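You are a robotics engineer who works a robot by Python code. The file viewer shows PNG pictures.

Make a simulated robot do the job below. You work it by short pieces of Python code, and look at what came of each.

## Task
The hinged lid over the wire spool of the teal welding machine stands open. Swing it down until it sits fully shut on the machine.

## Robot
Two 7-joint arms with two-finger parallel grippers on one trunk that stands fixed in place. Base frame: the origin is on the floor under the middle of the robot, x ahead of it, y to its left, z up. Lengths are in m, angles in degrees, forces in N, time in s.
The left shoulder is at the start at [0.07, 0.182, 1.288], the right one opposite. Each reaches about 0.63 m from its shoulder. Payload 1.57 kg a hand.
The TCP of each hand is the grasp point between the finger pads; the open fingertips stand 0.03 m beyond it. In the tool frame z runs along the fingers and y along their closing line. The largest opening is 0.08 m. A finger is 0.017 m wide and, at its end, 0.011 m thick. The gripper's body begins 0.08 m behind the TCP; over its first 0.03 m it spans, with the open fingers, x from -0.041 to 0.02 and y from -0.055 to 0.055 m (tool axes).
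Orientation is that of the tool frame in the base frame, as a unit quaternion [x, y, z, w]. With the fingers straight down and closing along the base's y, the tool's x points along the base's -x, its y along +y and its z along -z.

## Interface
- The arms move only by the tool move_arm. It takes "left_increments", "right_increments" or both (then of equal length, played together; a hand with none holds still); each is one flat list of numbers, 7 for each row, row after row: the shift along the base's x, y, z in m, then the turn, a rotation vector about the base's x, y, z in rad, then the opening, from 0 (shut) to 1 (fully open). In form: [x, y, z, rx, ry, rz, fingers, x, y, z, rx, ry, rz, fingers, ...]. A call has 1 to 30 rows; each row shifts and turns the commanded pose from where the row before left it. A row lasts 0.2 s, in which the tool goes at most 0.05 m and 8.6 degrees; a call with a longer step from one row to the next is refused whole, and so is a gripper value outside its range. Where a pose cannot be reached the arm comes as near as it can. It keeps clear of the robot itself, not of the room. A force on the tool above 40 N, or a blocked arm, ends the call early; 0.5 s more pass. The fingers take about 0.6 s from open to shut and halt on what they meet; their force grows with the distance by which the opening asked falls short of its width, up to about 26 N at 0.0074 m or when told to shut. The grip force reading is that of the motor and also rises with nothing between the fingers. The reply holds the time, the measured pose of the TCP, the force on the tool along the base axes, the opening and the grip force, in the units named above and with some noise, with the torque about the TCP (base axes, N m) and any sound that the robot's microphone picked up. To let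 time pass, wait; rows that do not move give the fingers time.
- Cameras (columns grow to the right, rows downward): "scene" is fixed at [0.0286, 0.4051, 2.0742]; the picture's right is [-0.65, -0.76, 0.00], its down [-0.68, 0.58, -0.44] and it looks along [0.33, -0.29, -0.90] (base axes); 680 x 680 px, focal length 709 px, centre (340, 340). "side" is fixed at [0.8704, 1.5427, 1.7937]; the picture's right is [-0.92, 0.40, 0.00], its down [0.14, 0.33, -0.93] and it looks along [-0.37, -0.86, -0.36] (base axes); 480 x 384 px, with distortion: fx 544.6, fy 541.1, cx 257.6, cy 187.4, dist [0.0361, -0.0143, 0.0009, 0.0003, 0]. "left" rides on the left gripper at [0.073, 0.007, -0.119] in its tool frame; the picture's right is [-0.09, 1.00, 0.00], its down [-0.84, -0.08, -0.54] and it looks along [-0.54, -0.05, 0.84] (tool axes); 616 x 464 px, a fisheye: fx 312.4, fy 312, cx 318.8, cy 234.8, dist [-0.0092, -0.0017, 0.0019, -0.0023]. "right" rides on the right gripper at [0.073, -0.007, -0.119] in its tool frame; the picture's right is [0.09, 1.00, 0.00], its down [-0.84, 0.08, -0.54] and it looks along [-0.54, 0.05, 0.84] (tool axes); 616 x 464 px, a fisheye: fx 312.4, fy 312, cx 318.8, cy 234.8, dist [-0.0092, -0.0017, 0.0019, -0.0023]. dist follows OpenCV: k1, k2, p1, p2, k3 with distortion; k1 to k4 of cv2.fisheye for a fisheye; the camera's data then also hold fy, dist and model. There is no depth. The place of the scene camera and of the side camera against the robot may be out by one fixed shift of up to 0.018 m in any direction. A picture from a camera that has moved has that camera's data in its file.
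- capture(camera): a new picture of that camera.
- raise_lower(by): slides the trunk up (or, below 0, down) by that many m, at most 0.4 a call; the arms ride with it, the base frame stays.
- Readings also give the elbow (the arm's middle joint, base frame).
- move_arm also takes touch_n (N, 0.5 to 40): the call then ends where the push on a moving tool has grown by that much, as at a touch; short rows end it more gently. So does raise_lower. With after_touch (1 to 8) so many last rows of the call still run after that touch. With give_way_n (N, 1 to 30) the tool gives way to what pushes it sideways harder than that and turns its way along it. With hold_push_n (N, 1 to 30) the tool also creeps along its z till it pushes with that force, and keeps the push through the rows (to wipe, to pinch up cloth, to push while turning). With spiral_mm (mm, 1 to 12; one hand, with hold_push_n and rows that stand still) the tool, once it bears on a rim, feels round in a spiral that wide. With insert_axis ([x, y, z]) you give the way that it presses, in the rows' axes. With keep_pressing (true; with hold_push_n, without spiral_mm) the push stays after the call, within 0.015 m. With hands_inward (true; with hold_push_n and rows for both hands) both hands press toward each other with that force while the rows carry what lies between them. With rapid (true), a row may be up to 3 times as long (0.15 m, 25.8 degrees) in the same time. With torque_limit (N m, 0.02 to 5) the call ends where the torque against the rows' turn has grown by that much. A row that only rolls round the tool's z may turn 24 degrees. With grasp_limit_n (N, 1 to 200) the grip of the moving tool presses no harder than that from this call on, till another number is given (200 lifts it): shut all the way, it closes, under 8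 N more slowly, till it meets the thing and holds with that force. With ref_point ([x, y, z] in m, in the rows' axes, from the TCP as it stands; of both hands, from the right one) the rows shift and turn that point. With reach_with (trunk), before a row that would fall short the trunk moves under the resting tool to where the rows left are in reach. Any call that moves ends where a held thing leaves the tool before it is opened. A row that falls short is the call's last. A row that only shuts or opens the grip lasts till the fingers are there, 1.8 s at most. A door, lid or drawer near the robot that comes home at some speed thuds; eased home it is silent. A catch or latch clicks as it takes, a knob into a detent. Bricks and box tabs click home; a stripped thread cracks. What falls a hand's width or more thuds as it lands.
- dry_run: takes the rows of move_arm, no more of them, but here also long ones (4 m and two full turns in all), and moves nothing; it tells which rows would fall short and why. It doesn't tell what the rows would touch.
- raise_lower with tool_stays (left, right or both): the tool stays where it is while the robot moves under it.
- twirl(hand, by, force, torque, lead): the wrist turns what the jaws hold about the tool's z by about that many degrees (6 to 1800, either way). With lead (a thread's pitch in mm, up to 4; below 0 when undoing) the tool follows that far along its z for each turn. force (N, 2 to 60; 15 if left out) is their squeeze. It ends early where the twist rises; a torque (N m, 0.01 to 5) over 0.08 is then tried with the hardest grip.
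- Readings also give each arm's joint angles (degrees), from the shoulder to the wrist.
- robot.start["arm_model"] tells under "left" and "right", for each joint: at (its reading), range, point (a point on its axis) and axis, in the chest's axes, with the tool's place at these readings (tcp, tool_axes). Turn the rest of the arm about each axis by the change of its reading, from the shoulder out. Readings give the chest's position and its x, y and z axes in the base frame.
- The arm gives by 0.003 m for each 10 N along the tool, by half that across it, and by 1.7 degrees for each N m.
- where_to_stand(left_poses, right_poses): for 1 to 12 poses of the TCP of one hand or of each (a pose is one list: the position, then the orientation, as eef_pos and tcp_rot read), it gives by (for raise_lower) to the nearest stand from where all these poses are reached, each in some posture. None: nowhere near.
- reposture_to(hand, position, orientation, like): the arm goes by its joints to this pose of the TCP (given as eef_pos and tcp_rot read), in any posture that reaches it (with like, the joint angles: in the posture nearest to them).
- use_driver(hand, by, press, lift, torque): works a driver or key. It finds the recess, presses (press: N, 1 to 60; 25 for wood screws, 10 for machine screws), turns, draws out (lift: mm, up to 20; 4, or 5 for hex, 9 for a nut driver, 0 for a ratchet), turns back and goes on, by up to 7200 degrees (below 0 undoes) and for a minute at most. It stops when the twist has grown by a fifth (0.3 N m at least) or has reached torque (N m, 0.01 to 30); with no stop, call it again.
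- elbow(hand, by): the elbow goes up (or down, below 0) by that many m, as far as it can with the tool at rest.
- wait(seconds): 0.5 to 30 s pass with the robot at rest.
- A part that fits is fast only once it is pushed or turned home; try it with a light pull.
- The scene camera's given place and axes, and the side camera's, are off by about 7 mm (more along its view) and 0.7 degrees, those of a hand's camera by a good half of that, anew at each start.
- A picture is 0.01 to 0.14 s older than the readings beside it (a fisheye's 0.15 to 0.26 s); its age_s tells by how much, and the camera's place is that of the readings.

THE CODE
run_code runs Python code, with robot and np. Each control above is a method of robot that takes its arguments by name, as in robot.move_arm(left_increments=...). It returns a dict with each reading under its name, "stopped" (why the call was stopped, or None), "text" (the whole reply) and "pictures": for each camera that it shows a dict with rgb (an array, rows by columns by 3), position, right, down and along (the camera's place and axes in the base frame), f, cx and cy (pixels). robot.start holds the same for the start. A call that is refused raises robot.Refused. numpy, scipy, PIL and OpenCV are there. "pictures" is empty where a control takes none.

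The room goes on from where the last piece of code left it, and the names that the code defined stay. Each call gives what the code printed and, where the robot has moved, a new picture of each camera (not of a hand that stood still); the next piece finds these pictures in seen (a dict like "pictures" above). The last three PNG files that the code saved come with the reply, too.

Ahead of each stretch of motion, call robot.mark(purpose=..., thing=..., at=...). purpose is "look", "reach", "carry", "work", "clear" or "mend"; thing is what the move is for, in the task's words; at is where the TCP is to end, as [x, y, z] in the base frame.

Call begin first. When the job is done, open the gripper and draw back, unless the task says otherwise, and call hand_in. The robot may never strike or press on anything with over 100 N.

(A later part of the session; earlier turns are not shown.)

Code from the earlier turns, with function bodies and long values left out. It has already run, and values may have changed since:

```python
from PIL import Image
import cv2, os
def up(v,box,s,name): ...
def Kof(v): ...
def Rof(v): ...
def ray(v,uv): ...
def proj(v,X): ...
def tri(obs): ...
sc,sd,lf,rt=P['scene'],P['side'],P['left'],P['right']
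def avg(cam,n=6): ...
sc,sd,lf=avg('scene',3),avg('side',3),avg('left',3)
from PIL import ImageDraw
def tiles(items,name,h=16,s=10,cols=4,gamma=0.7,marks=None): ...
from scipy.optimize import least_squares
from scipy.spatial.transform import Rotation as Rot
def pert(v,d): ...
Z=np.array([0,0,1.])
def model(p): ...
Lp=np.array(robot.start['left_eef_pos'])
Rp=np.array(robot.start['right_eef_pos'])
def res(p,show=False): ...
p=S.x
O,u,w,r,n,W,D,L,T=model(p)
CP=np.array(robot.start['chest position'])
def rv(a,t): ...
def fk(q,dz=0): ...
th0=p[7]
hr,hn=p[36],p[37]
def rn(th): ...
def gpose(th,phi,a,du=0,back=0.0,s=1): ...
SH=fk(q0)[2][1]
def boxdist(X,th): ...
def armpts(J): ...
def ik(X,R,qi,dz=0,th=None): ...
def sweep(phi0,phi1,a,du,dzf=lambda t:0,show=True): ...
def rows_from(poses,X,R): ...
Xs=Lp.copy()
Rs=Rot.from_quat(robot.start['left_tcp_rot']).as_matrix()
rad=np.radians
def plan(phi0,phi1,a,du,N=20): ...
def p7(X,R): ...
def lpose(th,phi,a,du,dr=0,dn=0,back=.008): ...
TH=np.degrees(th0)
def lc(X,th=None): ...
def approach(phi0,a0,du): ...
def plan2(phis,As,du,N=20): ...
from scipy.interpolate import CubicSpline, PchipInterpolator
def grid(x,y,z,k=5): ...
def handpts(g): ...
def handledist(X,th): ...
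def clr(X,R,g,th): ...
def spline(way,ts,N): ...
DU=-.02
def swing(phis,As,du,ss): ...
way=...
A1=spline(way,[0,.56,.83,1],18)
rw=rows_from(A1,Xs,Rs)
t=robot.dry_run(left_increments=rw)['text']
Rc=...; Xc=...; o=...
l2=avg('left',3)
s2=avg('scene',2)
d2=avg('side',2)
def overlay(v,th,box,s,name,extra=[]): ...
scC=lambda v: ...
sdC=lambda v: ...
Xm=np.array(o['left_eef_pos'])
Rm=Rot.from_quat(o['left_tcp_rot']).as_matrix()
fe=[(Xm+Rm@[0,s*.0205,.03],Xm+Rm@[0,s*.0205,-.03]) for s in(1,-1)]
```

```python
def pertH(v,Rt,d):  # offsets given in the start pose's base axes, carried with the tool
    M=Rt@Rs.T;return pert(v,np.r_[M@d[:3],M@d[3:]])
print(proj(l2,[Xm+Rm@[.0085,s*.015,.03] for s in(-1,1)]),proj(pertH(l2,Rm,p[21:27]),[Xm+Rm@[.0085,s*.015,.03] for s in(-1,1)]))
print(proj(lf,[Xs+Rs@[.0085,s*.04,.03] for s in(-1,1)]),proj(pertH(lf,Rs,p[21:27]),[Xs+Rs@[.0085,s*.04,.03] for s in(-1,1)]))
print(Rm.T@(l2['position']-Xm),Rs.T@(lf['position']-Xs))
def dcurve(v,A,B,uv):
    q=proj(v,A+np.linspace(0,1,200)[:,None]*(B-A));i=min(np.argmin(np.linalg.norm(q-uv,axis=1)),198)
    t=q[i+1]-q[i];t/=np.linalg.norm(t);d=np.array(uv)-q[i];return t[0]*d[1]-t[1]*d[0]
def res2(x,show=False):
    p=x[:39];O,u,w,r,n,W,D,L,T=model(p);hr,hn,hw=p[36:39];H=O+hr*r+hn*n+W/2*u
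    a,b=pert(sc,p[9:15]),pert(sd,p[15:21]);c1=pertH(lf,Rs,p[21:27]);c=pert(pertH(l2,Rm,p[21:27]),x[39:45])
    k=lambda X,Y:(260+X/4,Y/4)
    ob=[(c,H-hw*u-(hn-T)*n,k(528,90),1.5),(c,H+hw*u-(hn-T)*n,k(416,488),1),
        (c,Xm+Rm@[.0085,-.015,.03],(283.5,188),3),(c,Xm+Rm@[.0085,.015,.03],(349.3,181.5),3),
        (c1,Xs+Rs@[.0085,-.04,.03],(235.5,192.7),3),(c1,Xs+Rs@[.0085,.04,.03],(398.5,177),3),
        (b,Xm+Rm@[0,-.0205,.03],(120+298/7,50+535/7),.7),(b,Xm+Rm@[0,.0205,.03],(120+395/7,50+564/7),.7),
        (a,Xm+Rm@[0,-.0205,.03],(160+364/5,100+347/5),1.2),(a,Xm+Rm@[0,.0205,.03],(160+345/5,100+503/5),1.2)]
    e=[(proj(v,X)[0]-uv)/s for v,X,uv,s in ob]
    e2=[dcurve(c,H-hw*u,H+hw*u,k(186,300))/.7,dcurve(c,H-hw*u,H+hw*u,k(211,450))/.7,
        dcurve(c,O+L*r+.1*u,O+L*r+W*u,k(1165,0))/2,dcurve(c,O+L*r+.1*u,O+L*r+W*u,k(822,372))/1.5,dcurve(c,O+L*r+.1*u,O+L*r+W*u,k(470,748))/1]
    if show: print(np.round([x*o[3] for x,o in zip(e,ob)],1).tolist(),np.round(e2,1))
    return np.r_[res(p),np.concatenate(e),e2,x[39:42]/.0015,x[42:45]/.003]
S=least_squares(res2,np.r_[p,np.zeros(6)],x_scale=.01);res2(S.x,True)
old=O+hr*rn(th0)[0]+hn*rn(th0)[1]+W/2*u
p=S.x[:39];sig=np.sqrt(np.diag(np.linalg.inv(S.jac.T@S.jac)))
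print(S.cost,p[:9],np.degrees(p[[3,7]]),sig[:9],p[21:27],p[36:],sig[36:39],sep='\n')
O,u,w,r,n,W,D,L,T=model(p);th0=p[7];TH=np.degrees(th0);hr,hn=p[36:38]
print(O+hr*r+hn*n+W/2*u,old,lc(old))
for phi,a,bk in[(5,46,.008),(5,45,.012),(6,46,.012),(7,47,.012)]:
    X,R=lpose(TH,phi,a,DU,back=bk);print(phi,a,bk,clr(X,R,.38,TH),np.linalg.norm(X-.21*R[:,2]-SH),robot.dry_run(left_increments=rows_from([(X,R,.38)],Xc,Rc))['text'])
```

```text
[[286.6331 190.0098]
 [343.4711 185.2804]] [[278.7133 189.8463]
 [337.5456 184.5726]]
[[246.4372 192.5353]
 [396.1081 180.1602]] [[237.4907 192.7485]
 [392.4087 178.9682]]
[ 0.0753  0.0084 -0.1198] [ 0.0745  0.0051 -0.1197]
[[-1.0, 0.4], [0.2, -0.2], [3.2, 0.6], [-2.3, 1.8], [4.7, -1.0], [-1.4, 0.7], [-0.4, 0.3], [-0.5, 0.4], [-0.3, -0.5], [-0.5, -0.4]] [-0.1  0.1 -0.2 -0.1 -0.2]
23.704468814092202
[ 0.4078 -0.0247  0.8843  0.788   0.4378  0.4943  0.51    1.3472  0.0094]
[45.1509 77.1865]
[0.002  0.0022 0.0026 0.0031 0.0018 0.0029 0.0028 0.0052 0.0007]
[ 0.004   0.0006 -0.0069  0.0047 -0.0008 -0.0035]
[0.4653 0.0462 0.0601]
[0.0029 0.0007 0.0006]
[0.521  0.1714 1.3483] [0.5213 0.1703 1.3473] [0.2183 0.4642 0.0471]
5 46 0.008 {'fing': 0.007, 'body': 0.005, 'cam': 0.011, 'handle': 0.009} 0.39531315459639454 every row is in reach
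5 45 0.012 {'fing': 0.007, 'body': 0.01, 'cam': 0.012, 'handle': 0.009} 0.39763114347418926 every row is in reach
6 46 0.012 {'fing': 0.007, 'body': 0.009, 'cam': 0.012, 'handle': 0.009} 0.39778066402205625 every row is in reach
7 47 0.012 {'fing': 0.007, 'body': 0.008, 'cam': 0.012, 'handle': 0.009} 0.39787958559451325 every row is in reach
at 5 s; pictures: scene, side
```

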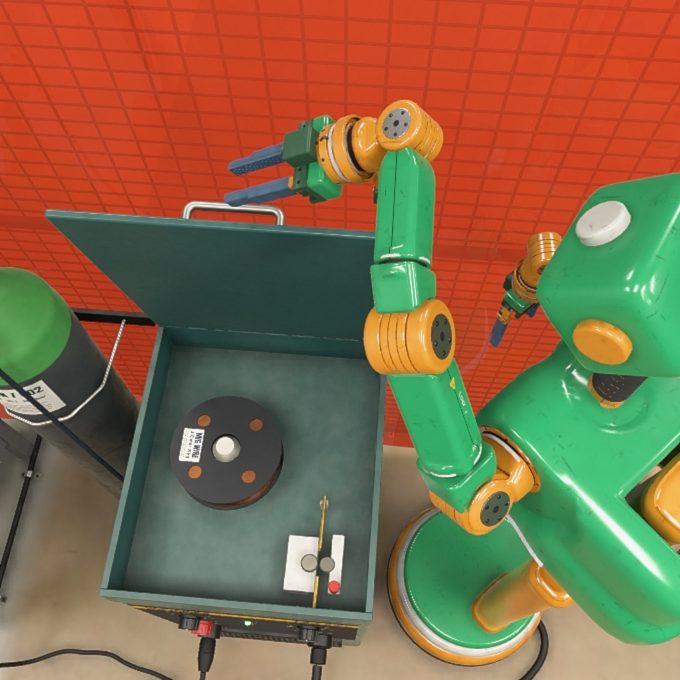

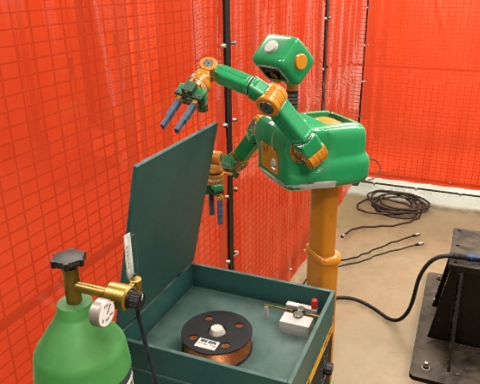

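```python
BK=.010
Xg,Rg=lpose(TH,6,46,DU,back=BK)
way=[(Xc,Rc,.38),(*lpose(TH,4,51.5,DU-.001,.037,.002,back=BK),.38),(Xg,Rg,.38)]
A2=spline(way,[0,.5,1],7)
for X,R,g in A2: print(lc(X).round(3),clr(X,R,g,TH),round(np.linalg.norm(X-.21*R[:,2]-SH),3))
def swing(phis,As,du,ss):
    fp=PchipInterpolator(np.linspace(0,1,len(phis)),phis);fa=PchipInterpolator(np.linspace(0,1,len(As)),As)
    return [(*lpose(TH*(1-s),float(fp(s)),float(fa(s)),du,back=BK),0) for s in ss]
t=robot.dry_run(left_increments=rows_from(A2+swing((6,78),(46,32,32),DU,np.linspace(0,1,24)[1:]),Xc,Rc))['text'];print(t)
if t.startswith('every'):
    robot.mark(purpose='reach',thing='handle of the hinged lid',at=[float(x) for x in Xg])
    o=robot.move_arm(left_increments=rows_from(A2+[(Xg,Rg,0.)],Xc,Rc),grasp_limit_n=14);print(o['text']);Xc,Rc=Xg,Rg;print(p7(Xc,Rc))
```

```text
[0.189 0.536 0.049] {'fing': 0.013, 'body': 0.056, 'cam': 0.018, 'handle': 0.043} 0.398
[0.189 0.526 0.049] {'fing': 0.012, 'body': 0.049, 'cam': 0.015, 'handle': 0.034} 0.397
[0.19  0.515 0.049] {'fing': 0.009, 'body': 0.04, 'cam': 0.012, 'handle': 0.023} 0.397
[0.19  0.502 0.048] {'fing': 0.008, 'body': 0.031, 'cam': 0.012, 'handle': 0.012} 0.397
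[0.191 0.49  0.048] {'fing': 0.008, 'body': 0.021, 'cam': 0.012, 'handle': 0.009} 0.397
[0.191 0.48  0.047] {'fing': 0.007, 'body': 0.013, 'cam': 0.012, 'handle': 0.009} 0.397
[0.192 0.472 0.047] {'fing': 0.007, 'body': 0.008, 'cam': 0.012, 'handle': 0.009} 0.398
every row is in reach
time: 8.3
left_eef_pos: [0.4997, 0.1546, 1.3569]
left_tcp_rot: [-0.37, 0.84, 0.099, 0.383]
left_contact_force: [-1.0, -0.1, -0.7]
left_moment: [0.01, 0.0, -0.31]
left_width: 0.0121
left_finger_force: 12.4
left_joint angles: [137.6, 5.1, -118.2, 54.6, -85.7, 92.0, -95.6]
left_elbow: [0.2265, 0.1842, 1.4403]
right_eef_pos: [0.2596, -0.1831, 0.9807]
right_tcp_rot: [0.001, 1.0, 0.0, -0.001]
right_contact_force: [0.2, -0.6, -0.1]
right_moment: [-0.02, 0.0, 0.01]
right_width: 0.08
right_finger_force: 0.0
right_joint angles: [10.3, 39.4, -26.0, 132.2, 45.0, -115.3, 48.5]
right_elbow: [0.1189, -0.3109, 1.1133]
left joints allow a turn about the tool's z of: [70.0, -270.0]
trunk travel left (down, up): [-0.925, 0.015]
chest position: [0.0023, 0.0002, 1.287]
chest axes: [[1.0, -0.0001, -0.0018], [0.0001, 1.0, 0.0005], [0.0018, -0.0005, 1.0]]
[0.5012648047518489, 0.15274652978079034, 1.3551491142414833, -0.37419708993523565, 0.8395550664287749, 0.09922763990724659, 0.38115312381799293]
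at 8 s; pictures: scene, left, side
```

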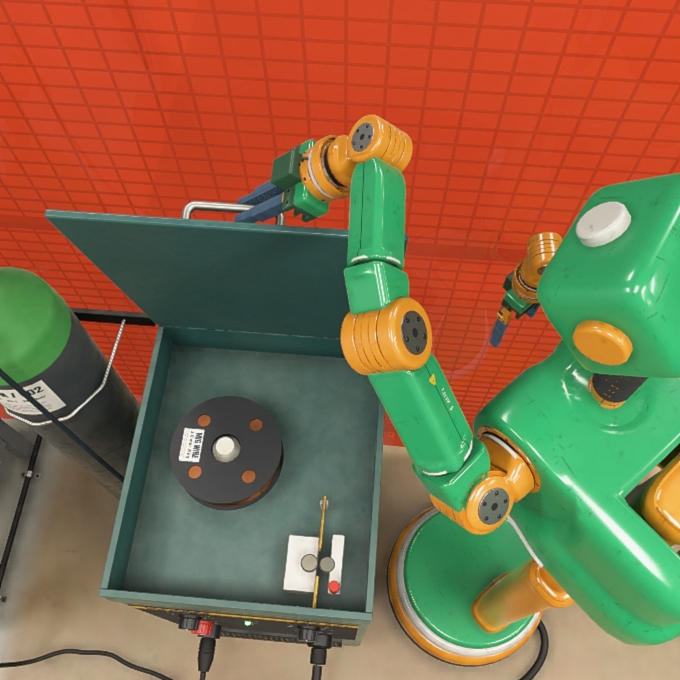

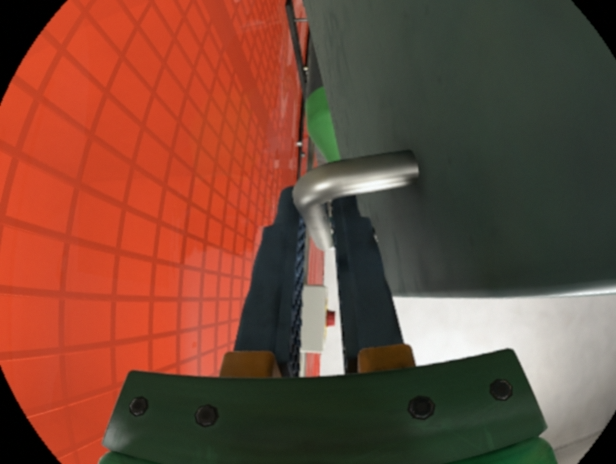

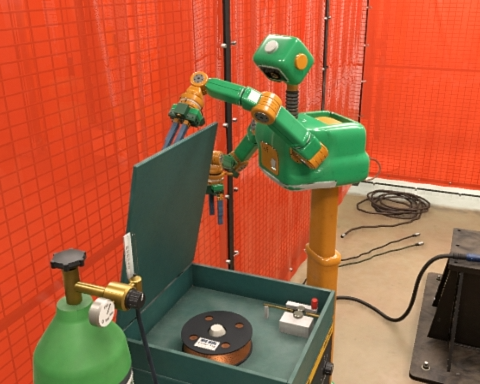

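```python
PH,AS=(6,78),(46,32,32)
def ease(N,k=.6):
    s=np.linspace(0,1,N+1)[1:];return (1-k)*s+k*(3*s**2-2*s**3)
s1=.38
B1=swing(PH,AS,DU,s1*ease(13))
Xend=swing(PH,AS,DU,[1.])[0][0]
t=robot.dry_run(left_increments=rows_from(B1+swing(PH,AS,DU,np.linspace(s1,1,18)[1:]),Xc,Rc))['text'];print(t)
def report(o,th):
    r,n=rn(rad(th));F=np.array(o['left_contact_force']);print('theta',th,'F(u,r,n)',np.round([F@u,F@r,F@n],1),'tcp err',lc(np.array(o['left_eef_pos']),th)-lc(Xc,th))
    dz=o['chest position'][2]-CP[2];J=fk(rad(o['left_joint angles']),dz)[2];print('arm clr',boxdist(armpts(J),rad(th)).round(3))
if t.startswith('every'):
    robot.mark(purpose='work',thing='hinged lid of the welding machine',at=[float(x) for x in Xend])
    o=robot.move_arm(left_increments=rows_from(B1,Xc,Rc));print(o['text']);Xc,Rc=B1[-1][:2];report(o,TH*(1-s1))
```

```text
every row is in reach
time: 12.0
left_eef_pos: [0.3451, 0.3121, 1.2683]
left_tcp_rot: [-0.386, 0.875, 0.041, 0.288]
left_contact_force: [-0.5, -0.5, -4.5]
left_moment: [0.0, 0.1, -0.29]
left_width: 0.0121
left_finger_force: 12.6
left_joint angles: [155.8, 71.9, -117.0, 122.9, -88.7, 103.3, -90.0]
left_elbow: [0.1134, 0.3852, 1.3615]
right_eef_pos: [0.2601, -0.1802, 0.9802]
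right_tcp_rot: [0.001, 1.0, -0.001, -0.002]
right_contact_force: [-0.4, -0.6, -0.4]
right_moment: [0.01, -0.04, 0.01]
right_width: 0.08
right_finger_force: 0.0
right_joint angles: [10.1, 39.5, -26.0, 132.2, 44.8, -115.0, 48.4]
right_elbow: [0.1184, -0.3094, 1.1224]
left joints allow a turn about the tool's z of: [80.0, -260.0]
trunk travel left (down, up): [-0.925, 0.015]
chest position: [0.0044, 0.0029, 1.2881]
chest axes: [[1.0, 0.0002, -0.0032], [-0.0002, 1.0, -0.0025], [0.0032, 0.0025, 1.0]]
theta 47.85560435309856 F(u,r,n) [-0.7 -3.3 -3. ] tcp err [ 0.0011  0.0017 -0.0023]
arm clr [0.105 0.096 0.106 0.13  0.156 0.183 0.183 0.164 0.153 0.151 0.159 0.177]
at 12 s; pictures: scene, left, side
```

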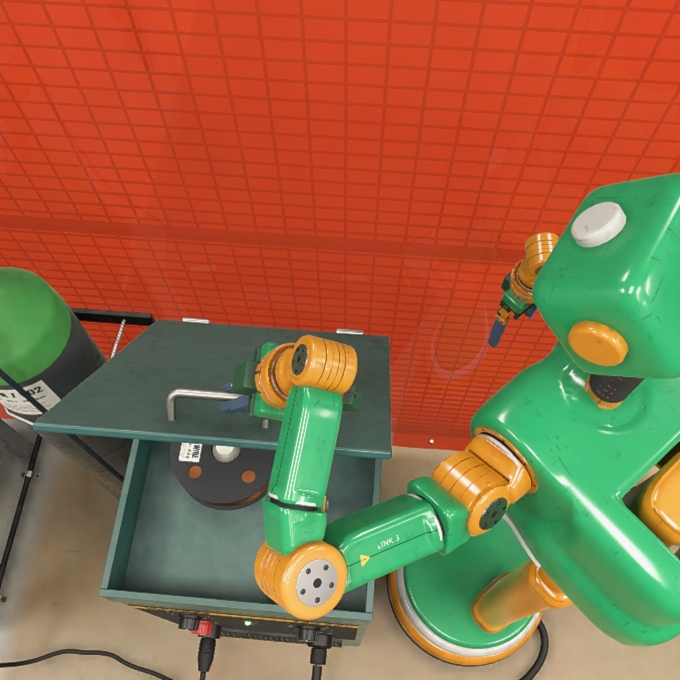

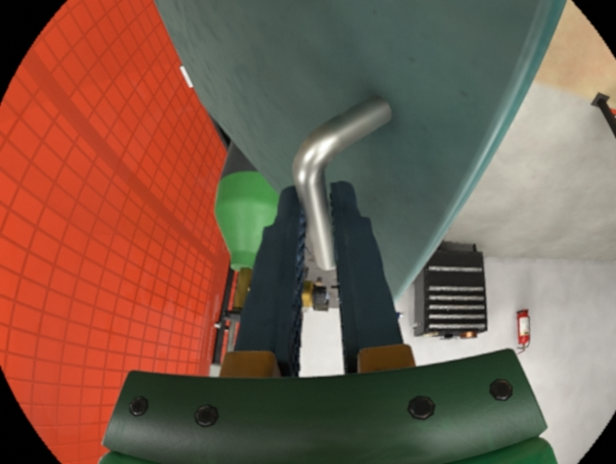

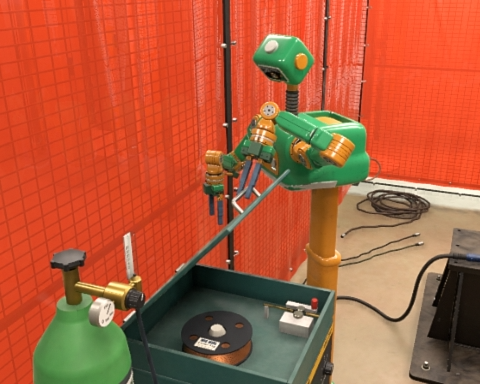

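```python
l3,s3,d3=seen['left'],seen['scene'],seen['side']
Xm3=np.array(o['left_eef_pos']);Rm3=Rot.from_quat(o['left_tcp_rot']).as_matrix()
th=TH*(1-s1)
fe=[(Xm3+Rm3@[0,s*.0115,.03],Xm3+Rm3@[0,s*.0115,-.03]) for s in(1,-1)]+[(O,O+W*u)]
overlay(scC(s3),th,(20,300,420,480),3,'b.png',fe)
overlay(sdC(d3),th,(110,130,340,350),5,'c.png',fe)
overlay(pertH(l3,Rm3,p[21:27]),th,(240,60,500,320),4,'a.png')
```

```text
at 12 s; pictures: b.png, c.png, a.png
```

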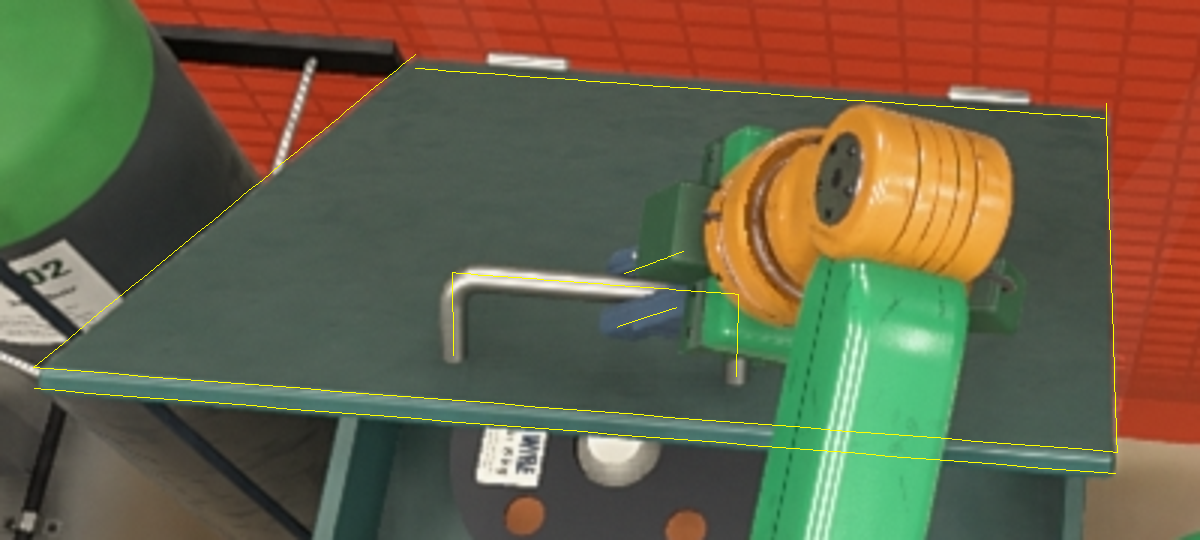

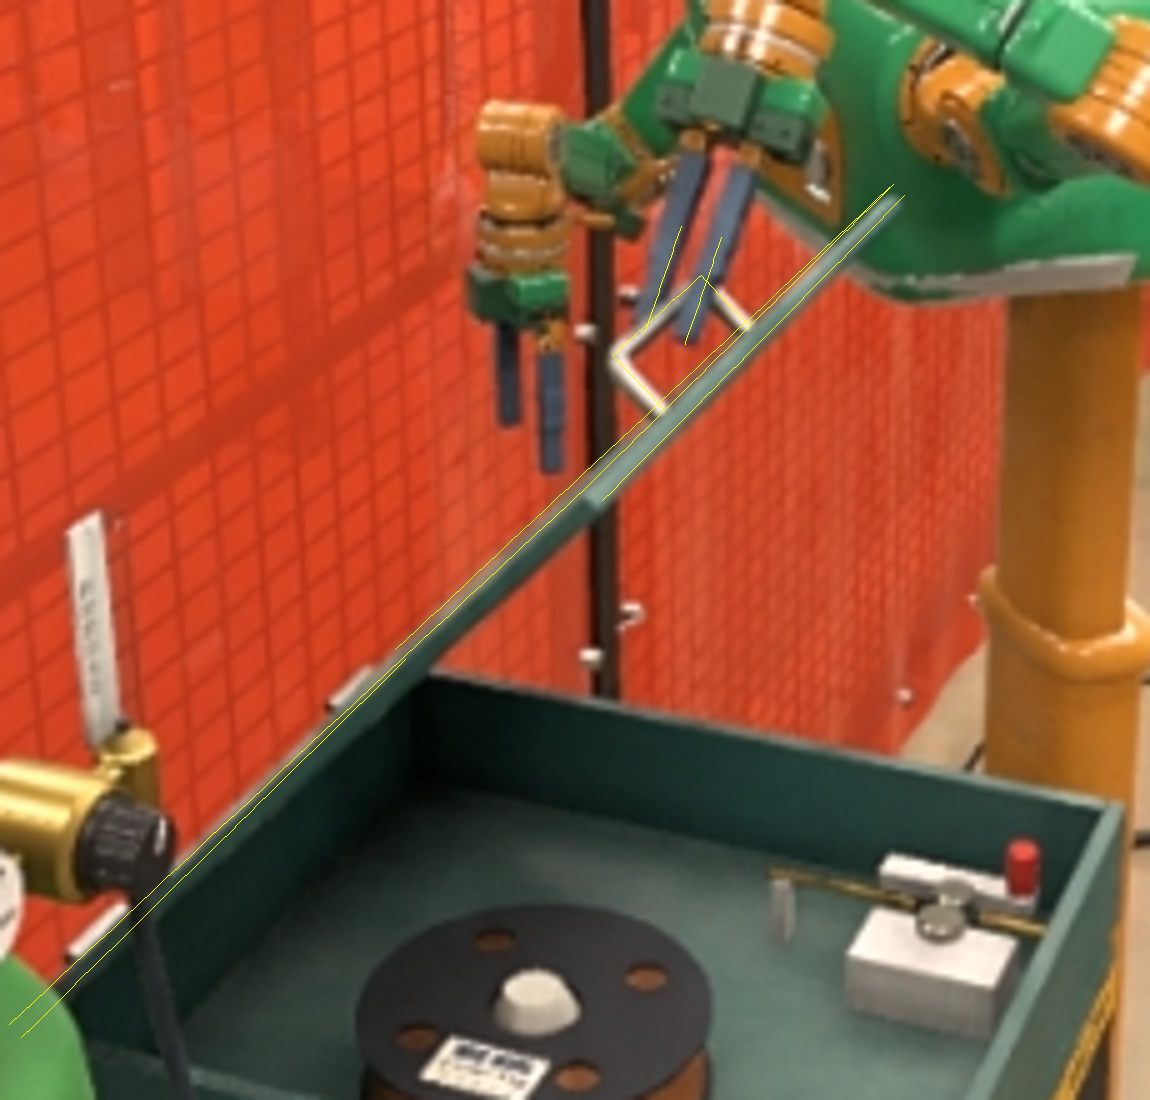

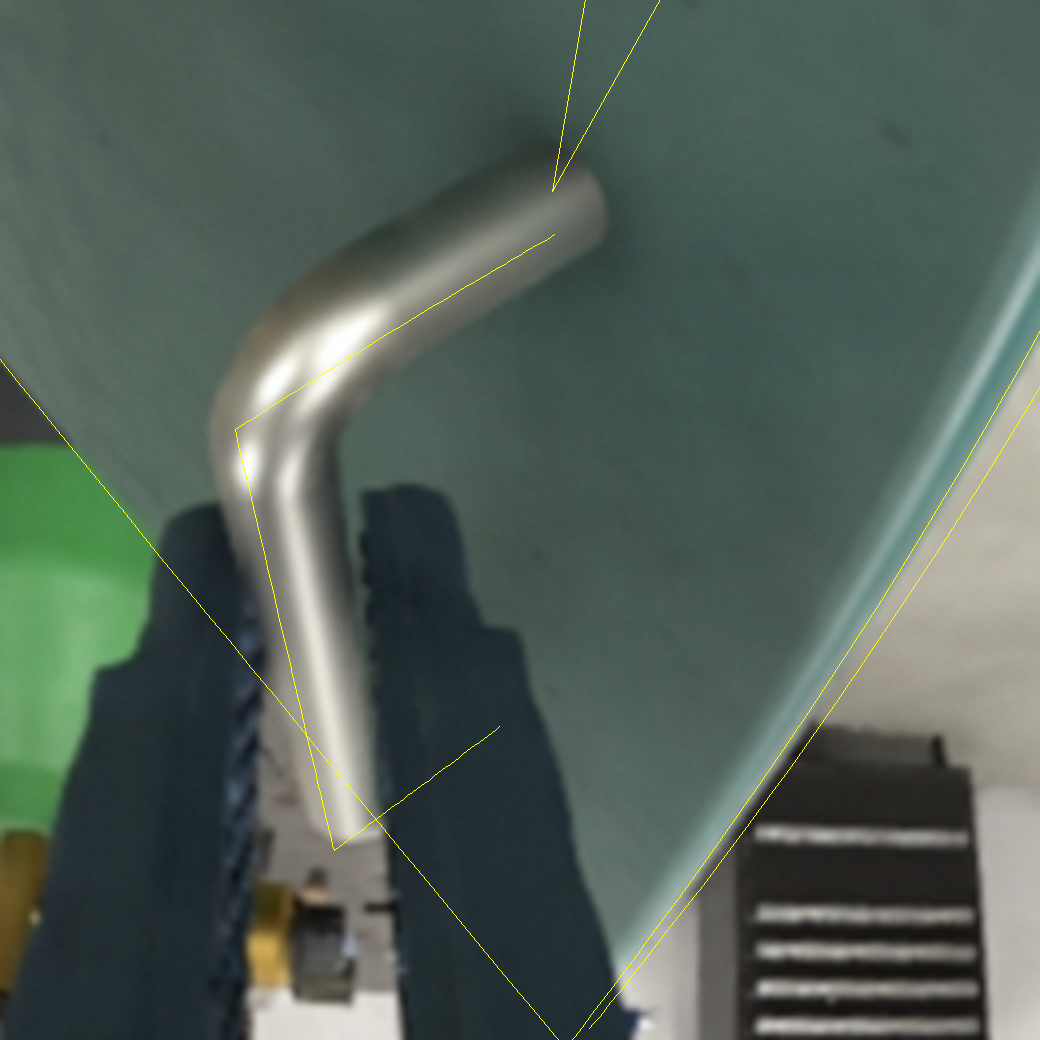

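```python
ks=[tri([(scC(s3),a),(sdC(d3),b)]) for a,b in[((195.7,320.3),(129.6,316.2)),((350,331.7),(180.2,268))]]
for k,e in ks: print(k,e,lc(k,0))
Kn=np.mean([k for k,e in ks],0);Kn=Kn-((Kn-O)@u)*u
def corr(th): # shift of the lid against the old model when it turns about the knuckles
    return (np.eye(3)-rv(u,rad(th-TH)))@(Kn-O)
for t_ in(th,30,15,0): print(t_,lc(O+corr(t_),t_))
```

```text
[0.6645 0.2318 0.9029] [0.0007, 0.0007] [ 0.3629 -0.0011  0.0186]
[0.46   0.0255 0.9   ] [0.0009, 0.0009] [ 0.0724 -0.0016  0.0157]
47.85560435309856 [-0.     -0.0046  0.0074]
30 [-0.     -0.009   0.0104]
15 [ 0.     -0.0133  0.0118]
0 [-0.     -0.0178  0.0121]
at 12 s; pictures: none, as the robot has not moved
```

```python
# model: x = O(3),yaw,W,D,L,th_open,T, cams(18), hub,red,wire(9), hr,hn,hw, l2(6), kw,kh,th3,gap, l3(6)
def lidpt(x,th,uu,rr,nn):
    O=x[:3];u=np.array([np.cos(x[3]),np.sin(x[3]),0]);w=np.cross(Z,u);kw,kh,gap=x[45],x[46],x[48]
    r=np.cos(th)*w+np.sin(th)*Z;n=-np.sin(th)*w+np.cos(th)*Z
    return O+kw*w+kh*Z+uu*u+(rr-kw)*r+(nn+gap-kh)*n
def res3(x,show=False):
    O=x[:3];u=np.array([np.cos(x[3]),np.sin(x[3]),0]);w=np.cross(Z,u);W,D,L,t0,T=x[4:9];hr,hn,hw=x[36:39];t3=x[47]
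    hub,red,wire=x[27:30],x[30:33],x[33:36]
    a,b=pert(sc,x[9:15]),pert(sd,x[15:21]);c=pertH(lf,Rs,x[21:27]);c2=pert(pertH(l2,Rm,x[21:27]),x[39:45]);c3=pert(pertH(l3,Rm3,x[21:27]),x[49:55])
    A=lambda *q:lidpt(x,t0,*q);B=lambda *q:lidpt(x,t3,*q);K=O+x[45]*w+x[46]*Z
    k=lambda X,Y:(260+X/4,Y/4);k3=lambda X,Y:(240+X/4,60+Y/4);ks=lambda X,Y:(20+X/3,300+Y/3);kd=lambda X,Y:(110+X/5,130+Y/5)
    ob=[(a,A(W,L,0),(44.3,216.5),1),(a,A(W,L,T),(45.3,209),1),(a,A(0,L,0),(407.6,240.7),1),(a,A(0,L,T),(407.6,233.3),1),
        (a,O+W*u+D*w,(99,596.3),.7),(a,O+D*w,(372,620.3),.7),
        (a,hub,(225,445.6),.5),(a,red,(334,586.2),.5),(a,wire,(325,496),.7),
        (a,Lp+[0,.0455,-.03],(291.5,337),1.5),(a,Rp+[0,.0455,-.03],(494,343),1.5),
        (b,A(W,L,0),(136.8,167.2),.7),(b,A(W,L,T),(133.3,166.2),.7),(b,A(0,L,0),(218,122.5),.7),
        (b,O+D*w,(335,290.5),.7),(b,O+W*u+D*w,(290.7,386),1.5),
        (b,hub,(216.7,327.6),.5),(b,red,(314.6,299.8),.5),(b,wire,(263.5,304.3),.7),
        (b,Lp+[0,.0455,-.03],(237.6,153),.8),(b,Lp+[0,-.0455,-.03],(225.5,144.3),.8),
        (b,Rp+[0,.0455,-.03],(220.3,224),.8),(b,Rp+[0,-.0455,-.03],(212,214.7),.8),
        (c,A(0,L,0),(66.5,254.5),1.5),(c,A(0,L,T),(62.8,268),1.5),
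        (c,O+W*u+D*w,(526,107.5),.7),(c,hub,(395.5,139.3),.5),(c,wire,(349,52.7),.7),(c,Rp+[0,.0455,-.03],(140,89.3),1),
        (c2,A(W/2-hw,hr,T),k(528,90),1.5),(c2,A(W/2+hw,hr,T),k(416,488),1),
        (c2,Xm+Rm@[.0085,-.015,.03],(283.5,188),3),(c2,Xm+Rm@[.0085,.015,.03],(349.3,181.5),3),
        (b,Xm+Rm@[0,-.0205,.03],(120+298/7,50+535/7),.7),(b,Xm+Rm@[0,.0205,.03],(120+395/7,50+564/7),.7),
        (a,Xm+Rm@[0,-.0205,.03],(160+364/5,100+347/5),1.2),(a,Xm+Rm@[0,.0205,.03],(160+345/5,100+503/5),1.2),
        (a,B(W,L,T),ks(40,370),1),(a,B(W,L,0),ks(42,389),1),(a,B(0,L,T),ks(1115,453),1),(a,B(0,L,0),ks(1114,474),1),
        (a,B(W/2+hw,hr,T),ks(452,355),1),(a,B(W/2-hw,hr,T),ks(736,378),1),
        (b,B(W,L,0),kd(597,505),.8),(b,B(W,L,T),kd(583,494),.8),(b,B(0,L,0),kd(901,200),.8),
        (c3,B(W/2-hw,hr,T),k3(568,198),2)]
    e=[(proj(v,X)[0]-uv)/s for v,X,uv,s in ob]
    e2=[dcurve(c2,A(W/2-hw,hr,hn),A(W/2+hw,hr,hn),k(186,300))/.7,dcurve(c2,A(W/2-hw,hr,hn),A(W/2+hw,hr,hn),k(211,450))/.7]
    e2+=[dcurve(c2,A(.1,L,0),A(W,L,0),k(*q))/s for q,s in[((1165,0),2),((822,372),1.5),((470,748),1)]]
    e2+=[dcurve(c3,B(W/2-hw,hr,hn),B(W/2+hw,hr,hn),k3(*q))/1 for q in[(284,520),(334,780)]]
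    e2+=[dcurve(c3,B(.05,L,T/2),B(W,L,T/2),k3(*q))/3 for q in[(1040,305),(790,735),(618,960)]]
    e2+=[dcurve(v,K,K+W*u,q)/.5 for v,q in[(a,(195.7,320.3)),(a,(350,331.7)),(b,(129.6,316.2)),(b,(180.2,268))]]
    e2+=[dcurve(b,O,O+D*w,(194,262.3))/.6,dcurve(c,O,O+D*w,(220,139.8)),dcurve(c,O+W*u,O+W*u+D*w,(378.3,252.3)),dcurve(a,O+W*u,O+W*u+D*w,(158.6,326.6))]
    if show: print(np.round([q*o_[3] for q,o_ in zip(e,ob)],1).tolist(),np.round(e2,1))
    pr=np.r_[x[9:21]/.008,x[21:24]/.003,x[24:27]/.005,x[39:42]/.0015,x[42:45]/.003,x[49:52]/.0015,x[52:55]/.003,x[45]/.0005,x[48]/.002]
    return np.r_[np.concatenate(e),e2,pr]
S3=least_squares(res3,np.r_[S.x,0,.015,rad(48),0,np.zeros(6)],x_scale=.01);x3=S3.x;res3(x3,True)
print(S3.cost,x3[:9],np.degrees(x3[[3,7,47]]),x3[36:39],x3[45:49],sep='\n')
for t_,Xq,Rq in[(x3[7],np.array([0.4997,0.1546,1.3569]),Rg),(x3[47],Xm3,Rm3)]:
    print('bar in tool frame',Rq.T@(lidpt(x3,t_,x3[4]/2+DU,x3[36],x3[37])-Xq))
print('closed handle',lidpt(x3,0,x3[4]/2+DU,x3[36],x3[37]),'old',gpose(0,0,0,DU)[0])
```

```text
[[-0.3, -0.2], [0.1, 0.2], [0.1, 0.1], [0.5, 0.1], [0.2, -0.1], [-0.3, 0.1], [0.1, -0.1], [-0.0, -0.0], [0.2, 0.0], [-0.7, 0.9], [-0.6, 0.2], [0.2, -0.5], [0.2, -0.8], [0.4, -0.6], [0.1, 0.4], [0.9, -1.8], [-0.1, 0.0], [0.0, 0.0], [-0.1, 0.0], [-0.4, 0.6], [-0.1, 0.5], [0.2, -0.5], [0.1, -0.6], [0.7, 0.2], [0.8, -0.4], [0.3, 0.5], [0.1, -0.0], [0.2, 0.1], [-1.2, -0.6], [-0.2, 0.2], [0.2, 0.4], [3.0, 0.1], [-2.6, 1.3], [-0.4, 0.4], [-0.6, 0.4], [-0.6, -0.1], [-0.8, -0.0], [-0.4, -0.7], [-0.6, 0.0], [0.2, 0.0], [-0.0, 0.1], [0.9, 0.3], [0.9, 0.0], [0.3, 0.7], [0.2, -0.2], [0.1, 0.4], [-0.3, -0.2]] [ 0.1  0.  -0.1 -0.2 -0.6 -0.2  0.1  0.  -0.4  0.6  0.3 -0.1  0.5 -0.4
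 -0.5 -0.1  0.4 -0.4]
21.755199213217864
[ 0.4106 -0.0282  0.8828  0.7864  0.4381  0.4991  0.4997  1.3602  0.0093]
[45.06   77.9334 47.8205]
[0.4552 0.0463 0.0606]
[-0.      0.0136  0.8346  0.0001]
bar in tool frame [ 0.0017 -0.0019  0.0109]
bar in tool frame [ 0.0035 -0.0034  0.0135]
closed handle [0.229  0.4342 0.9292] old [0.2182 0.4444 0.9305]
at 12 s; pictures: none, as the robot has not moved
```

```python
bar=lambda t:lidpt(x3,rad(t),x3[4]/2+DU,x3[36],x3[37])
T3=np.degrees(x3[47]);off=Rc.T@(bar(T3)-Xc);print(off)
fp=PchipInterpolator([0,1],PH);fa=PchipInterpolator([0,.5,1],AS)
def cpose(t):
    f=1-t/T3;s=min(1,s1+(1-s1)*f);R=lpose(TH*(1-s),float(fp(s)),float(fa(s)),DU)[1]
    return bar(t)-R@off,R,0.
B2=[cpose(T3+(2.2-T3)*s) for s in ease(23,.75)]
t=robot.dry_run(left_increments=rows_from(B2+[cpose(1),cpose(0),cpose(-1)],Xc,Rc))['text'];print(t)
if t.startswith('every'):
    robot.mark(purpose='work',thing='hinged lid of the welding machine',at=[float(x) for x in cpose(0)[0]])
    o=robot.move_arm(left_increments=rows_from(B2,Xc,Rc),grasp_limit_n=22);print(o['text']);Xc,Rc=B2[-1][:2];report(o,2.2)
```

```text
[ 0.0026 -0.0006  0.014 ]
every row is in reach
time: 16.9
left_eef_pos: [0.2232, 0.4331, 0.9627]
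left_tcp_rot: [-0.392, 0.871, 0.013, 0.295]
left_contact_force: [3.3, -2.5, -0.1]
left_moment: [0.04, -0.18, -0.06]
left_width: 0.012
left_finger_force: 25.7
left_joint angles: [108.5, 136.0, -139.2, 119.0, -142.4, 36.2, -122.5]
left_elbow: [-0.0643, 0.3453, 1.2234]
right_eef_pos: [0.2613, -0.1804, 0.9809]
right_tcp_rot: [0.001, 1.0, -0.001, -0.002]
right_contact_force: [0.3, 0.2, -0.3]
right_moment: [0.0, 0.01, -0.01]
right_width: 0.08
right_finger_force: 0.1
right_joint angles: [10.3, 39.4, -26.0, 132.0, 45.0, -115.2, 48.3]
right_elbow: [0.1235, -0.3123, 1.1193]
left joints allow a turn about the tool's z of: [90.0, -310.0]
trunk travel left (down, up): [-0.925, 0.015]
chest position: [0.0043, 0.0024, 1.2875]
chest axes: [[1.0, -0.0003, -0.0025], [0.0003, 1.0, -0.0013], [0.0025, 0.0013, 1.0]]
theta 2.2 F(u,r,n) [ 0.6 -4.1  0.1] tcp err [0.0004 0.0017 0.0032]
arm clr [0.39  0.375 0.36  0.346 0.335 0.331 0.331 0.303 0.279 0.259 0.24  0.222]
at 17 s; pictures: scene, left, side
```

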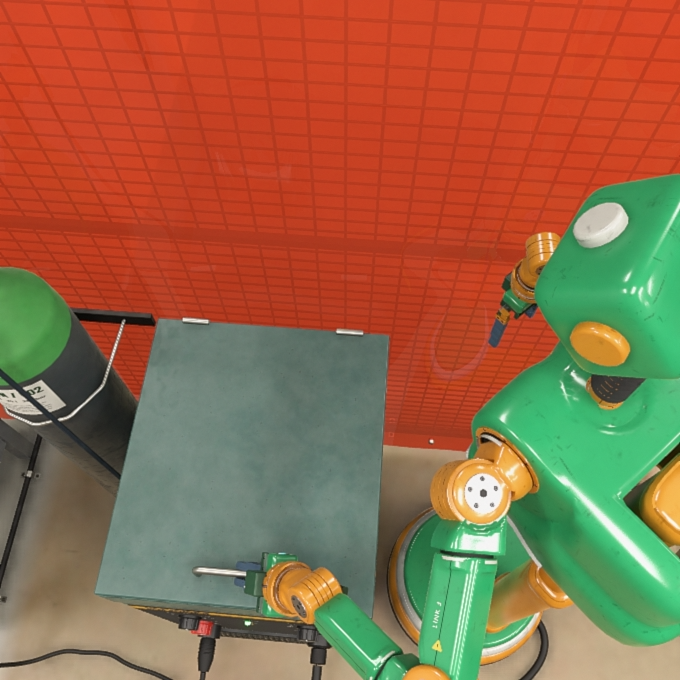

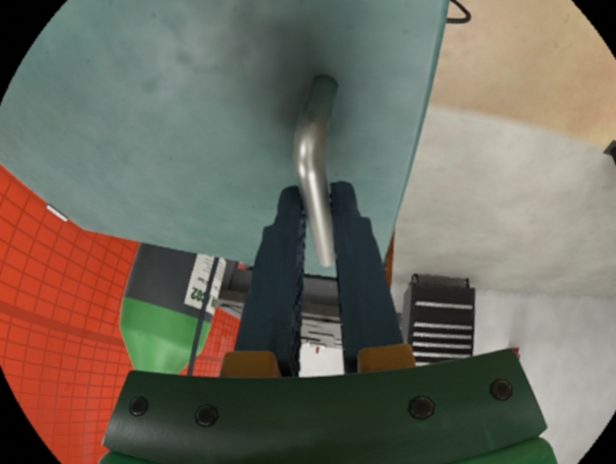

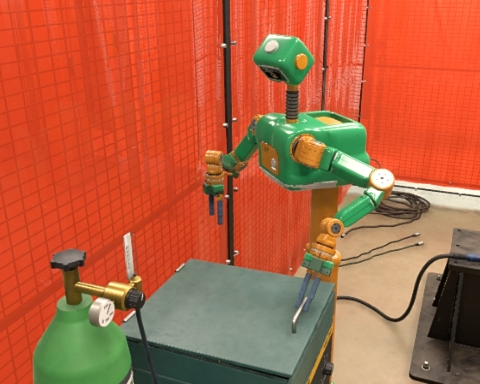

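```python
B3=[(bar(t_)-Rc@off,Rc,0.) for t_ in np.linspace(2.2,-1.3,8)[1:]]
t=robot.dry_run(left_increments=rows_from(B3,Xc,Rc))['text'];print(t)
if t.startswith('every'):
    robot.mark(purpose='work',thing='hinged lid of the welding machine',at=[float(x) for x in bar(0)-Rc@off])
    o=robot.move_arm(left_increments=rows_from(B3,Xc,Rc),touch_n=9);print(o['text']);print('expected',bar(0)-Rc@off)
    d4=avg('side',3);up(d4,(110,240,350,384),5,'a.png')
    r4=avg('right',3);up(r4,(400,150,616,464),4,'b.png')
```

```text
every row is in reach
time: 18.5
left_eef_pos: [0.2233, 0.4335, 0.9508]
left_tcp_rot: [-0.391, 0.871, 0.015, 0.295]
left_contact_force: [1.1, 0.9, -0.3]
left_moment: [0.03, 0.05, -0.04]
left_width: 0.012
left_finger_force: 26.1
left_joint angles: [111.0, 135.2, -142.7, 116.2, -144.5, 35.0, -121.6]
left_elbow: [-0.0605, 0.3469, 1.2188]
right_eef_pos: [0.2596, -0.1819, 0.9803]
right_tcp_rot: [0.001, 1.0, 0.0, -0.001]
right_contact_force: [-0.6, 0.2, 0.2]
right_moment: [0.01, 0.03, 0.0]
right_width: 0.08
right_finger_force: 0.1
right_joint angles: [10.4, 39.3, -26.0, 131.8, 45.0, -115.2, 48.3]
right_elbow: [0.1235, -0.3123, 1.1193]
left joints allow a turn about the tool's z of: [80.0, -310.0]
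trunk travel left (down, up): [-0.925, 0.015]
chest position: [0.0013, -0.0, 1.2876]
chest axes: [[1.0, 0.0001, -0.0009], [-0.0001, 1.0, -0.0006], [0.0009, 0.0006, 1.0]]
stopped in row 6 (left hand): the force on the tool changed by as much as was asked; the commanded pose now lies on the row's line, as far along as the tool got
expected [0.2229 0.4328 0.942 ]
at 19 s; pictures: scene, left, side, a.png, b.png
```

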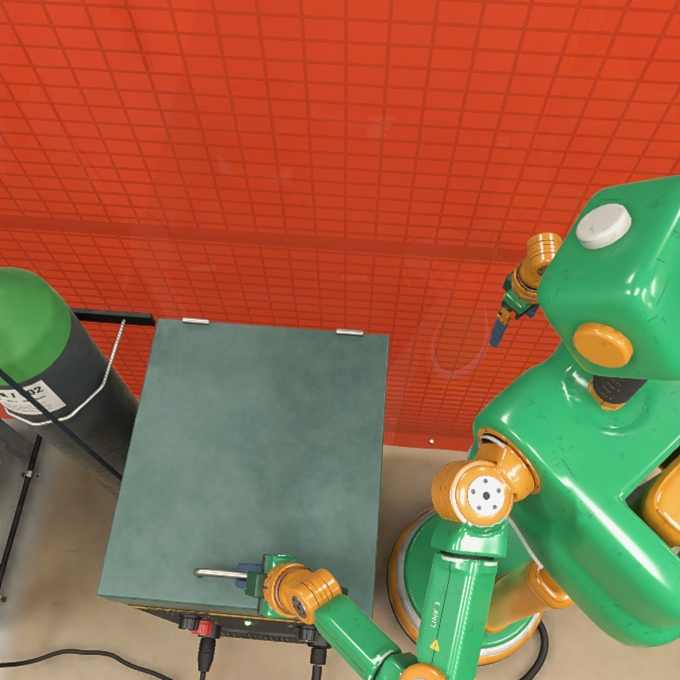

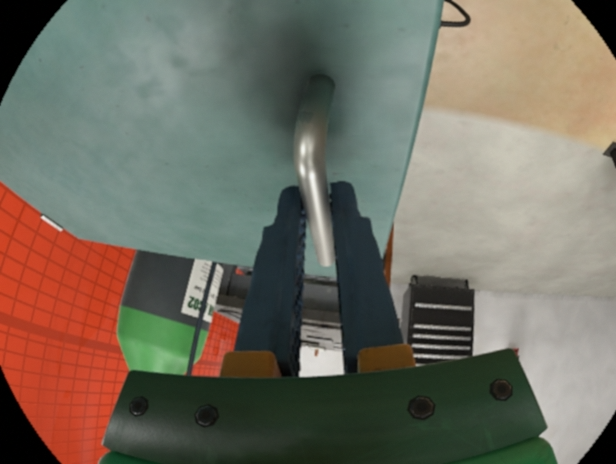

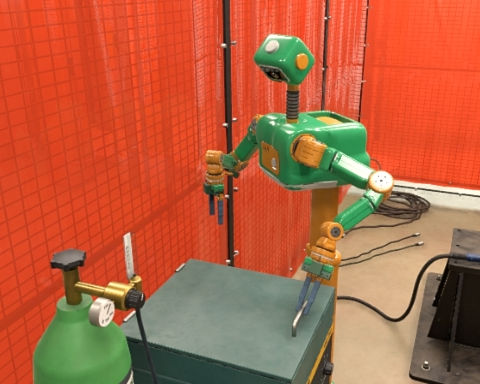

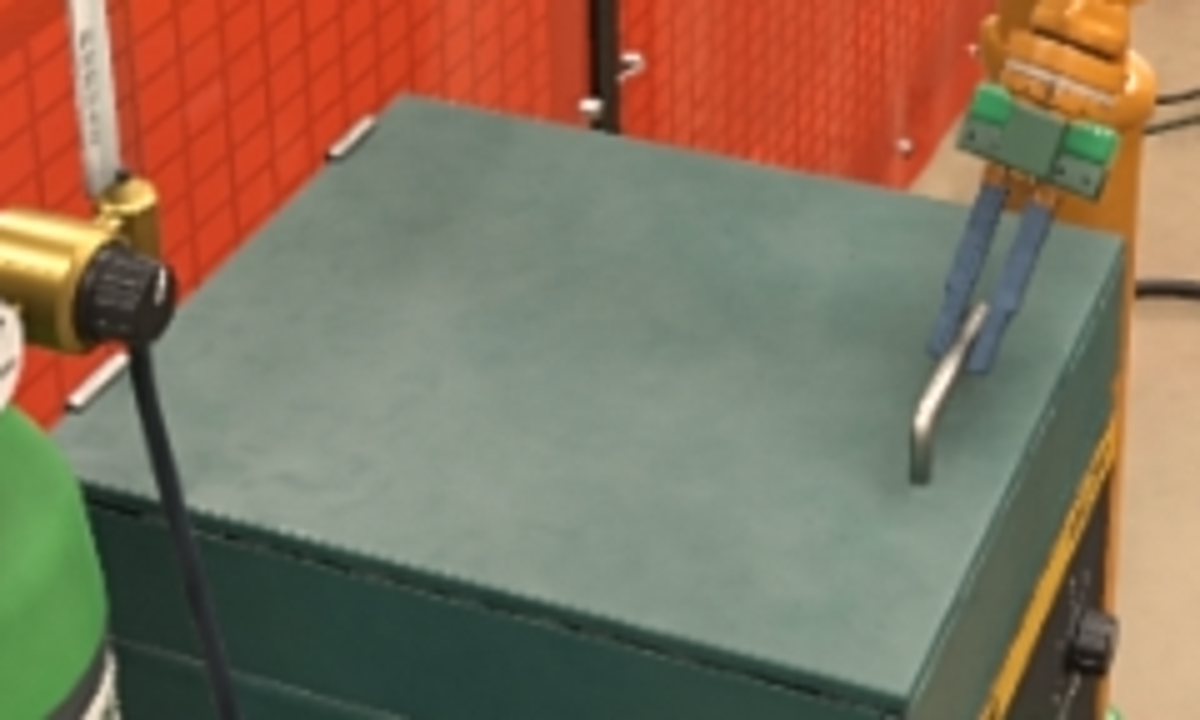

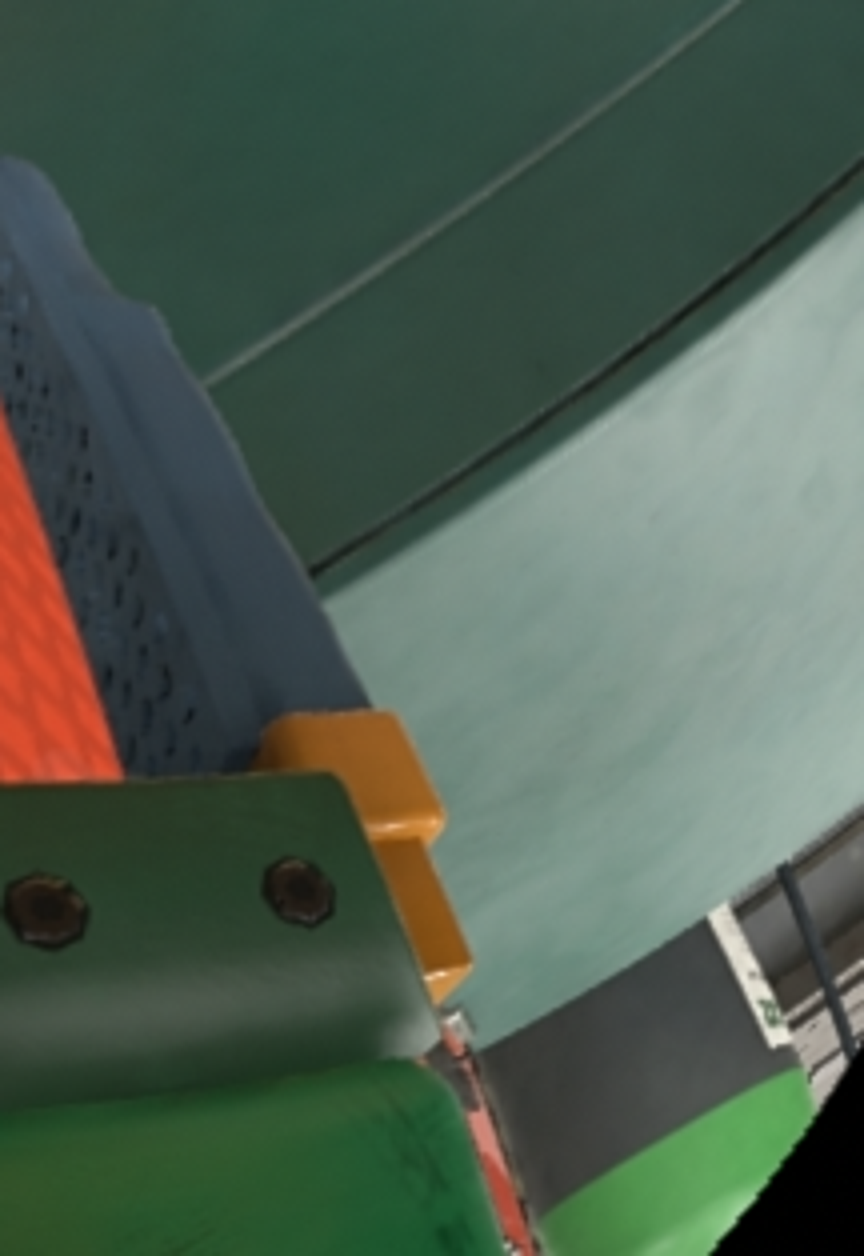

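```python
O3=x3[:3];u3=np.array([np.cos(x3[3]),np.sin(x3[3]),0]);w3=np.cross(Z,u3);W3=x3[4]
def rect(v,uu):
    ws=np.arange(-.02,.52,.0005);hs=np.arange(.03,-.03,-.00025)
    X=O3+uu*u3+ws[None,:,None]*w3+hs[:,None,None]*Z
    q=proj(v,X.reshape(-1,3)).reshape(len(hs),len(ws),2).astype(np.float32)-.5
    return cv2.remap(v['rgb'],q[...,0],q[...,1],cv2.INTER_CUBIC),ws,hs
def seam(d4,r4):
    a,ws,hs=rect(sdC(d4),W3);b,_,_=rect(r4,0);a0,_,_=rect(sdC(sd),W3);b0,_,_=rect(rt,0)
    Image.fromarray((255*(np.vstack([a,a0,b,b0])/255.)**.55).astype(np.uint8)).save('a.png')
    for nm,im,im0 in(('side',a,a0),('right',b,b0)):
        for w_ in np.arange(.04,.5,.05):
            m=abs(ws-w_)<.015;g=im[:,m,1].astype(float).mean(1);g0=im0[:,m,1].astype(float).mean(1)
            k=(hs<.026)&(hs>-.02)
            top=hs[k][np.argmin(np.gradient(g)[k])];rim=hs[k][np.argmin(np.gradient(g0)[k])];dark=hs[k][np.argmin(g[k])]
            print(nm,'w %.2f lid top %.1f rim %.1f diff %.1f dark %.1f'%(w_,top*1e3,rim*1e3,(top-rim)*1e3,dark*1e3))
seam(d4,r4)
```

```text
side w 0.04 lid top 16.5 rim 1.5 diff 15.0 dark 4.2
side w 0.09 lid top 15.7 rim 2.0 diff 13.8 dark 10.0
side w 0.14 lid top 15.5 rim 1.2 diff 14.3 dark 5.7
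side w 0.19 lid top 15.5 rim 1.0 diff 14.5 dark 5.0
side w 0.24 lid top 15.0 rim 1.5 diff 13.5 dark 5.7
side w 0.29 lid top 15.2 rim 1.7 diff 13.5 dark 6.0
side w 0.34 lid top 15.5 rim 1.5 diff 14.0 dark 6.0
side w 0.39 lid top 16.0 rim 1.5 diff 14.5 dark 5.5
side w 0.44 lid top 15.7 rim 2.0 diff 13.8 dark -19.8
side w 0.49 lid top 15.7 rim 2.7 diff 13.0 dark -6.3
right w 0.04 lid top 8.5 rim -2.5 diff 11.0 dark -2.3
right w 0.09 lid top 8.5 rim -2.8 diff 11.3 dark -2.0
right w 0.14 lid top 8.7 rim -2.5 diff 11.3 dark -1.8
right w 0.19 lid top 9.0 rim -2.3 diff 11.3 dark -1.8
right w 0.24 lid top -0.5 rim -2.5 diff 2.0 dark 26.0
right w 0.29 lid top 26.0 rim 26.0 diff 0.0 dark 26.0
right w 0.34 lid top 26.0 rim 26.0 diff 0.0 dark 26.0
right w 0.39 lid top 26.0 rim 26.0 diff 0.0 dark 26.0
right w 0.44 lid top 26.0 rim 26.0 diff 0.0 dark 26.0
right w 0.49 lid top 26.0 rim 26.0 diff 0.0 dark 26.0
at 19 s; pictures: a.png
```

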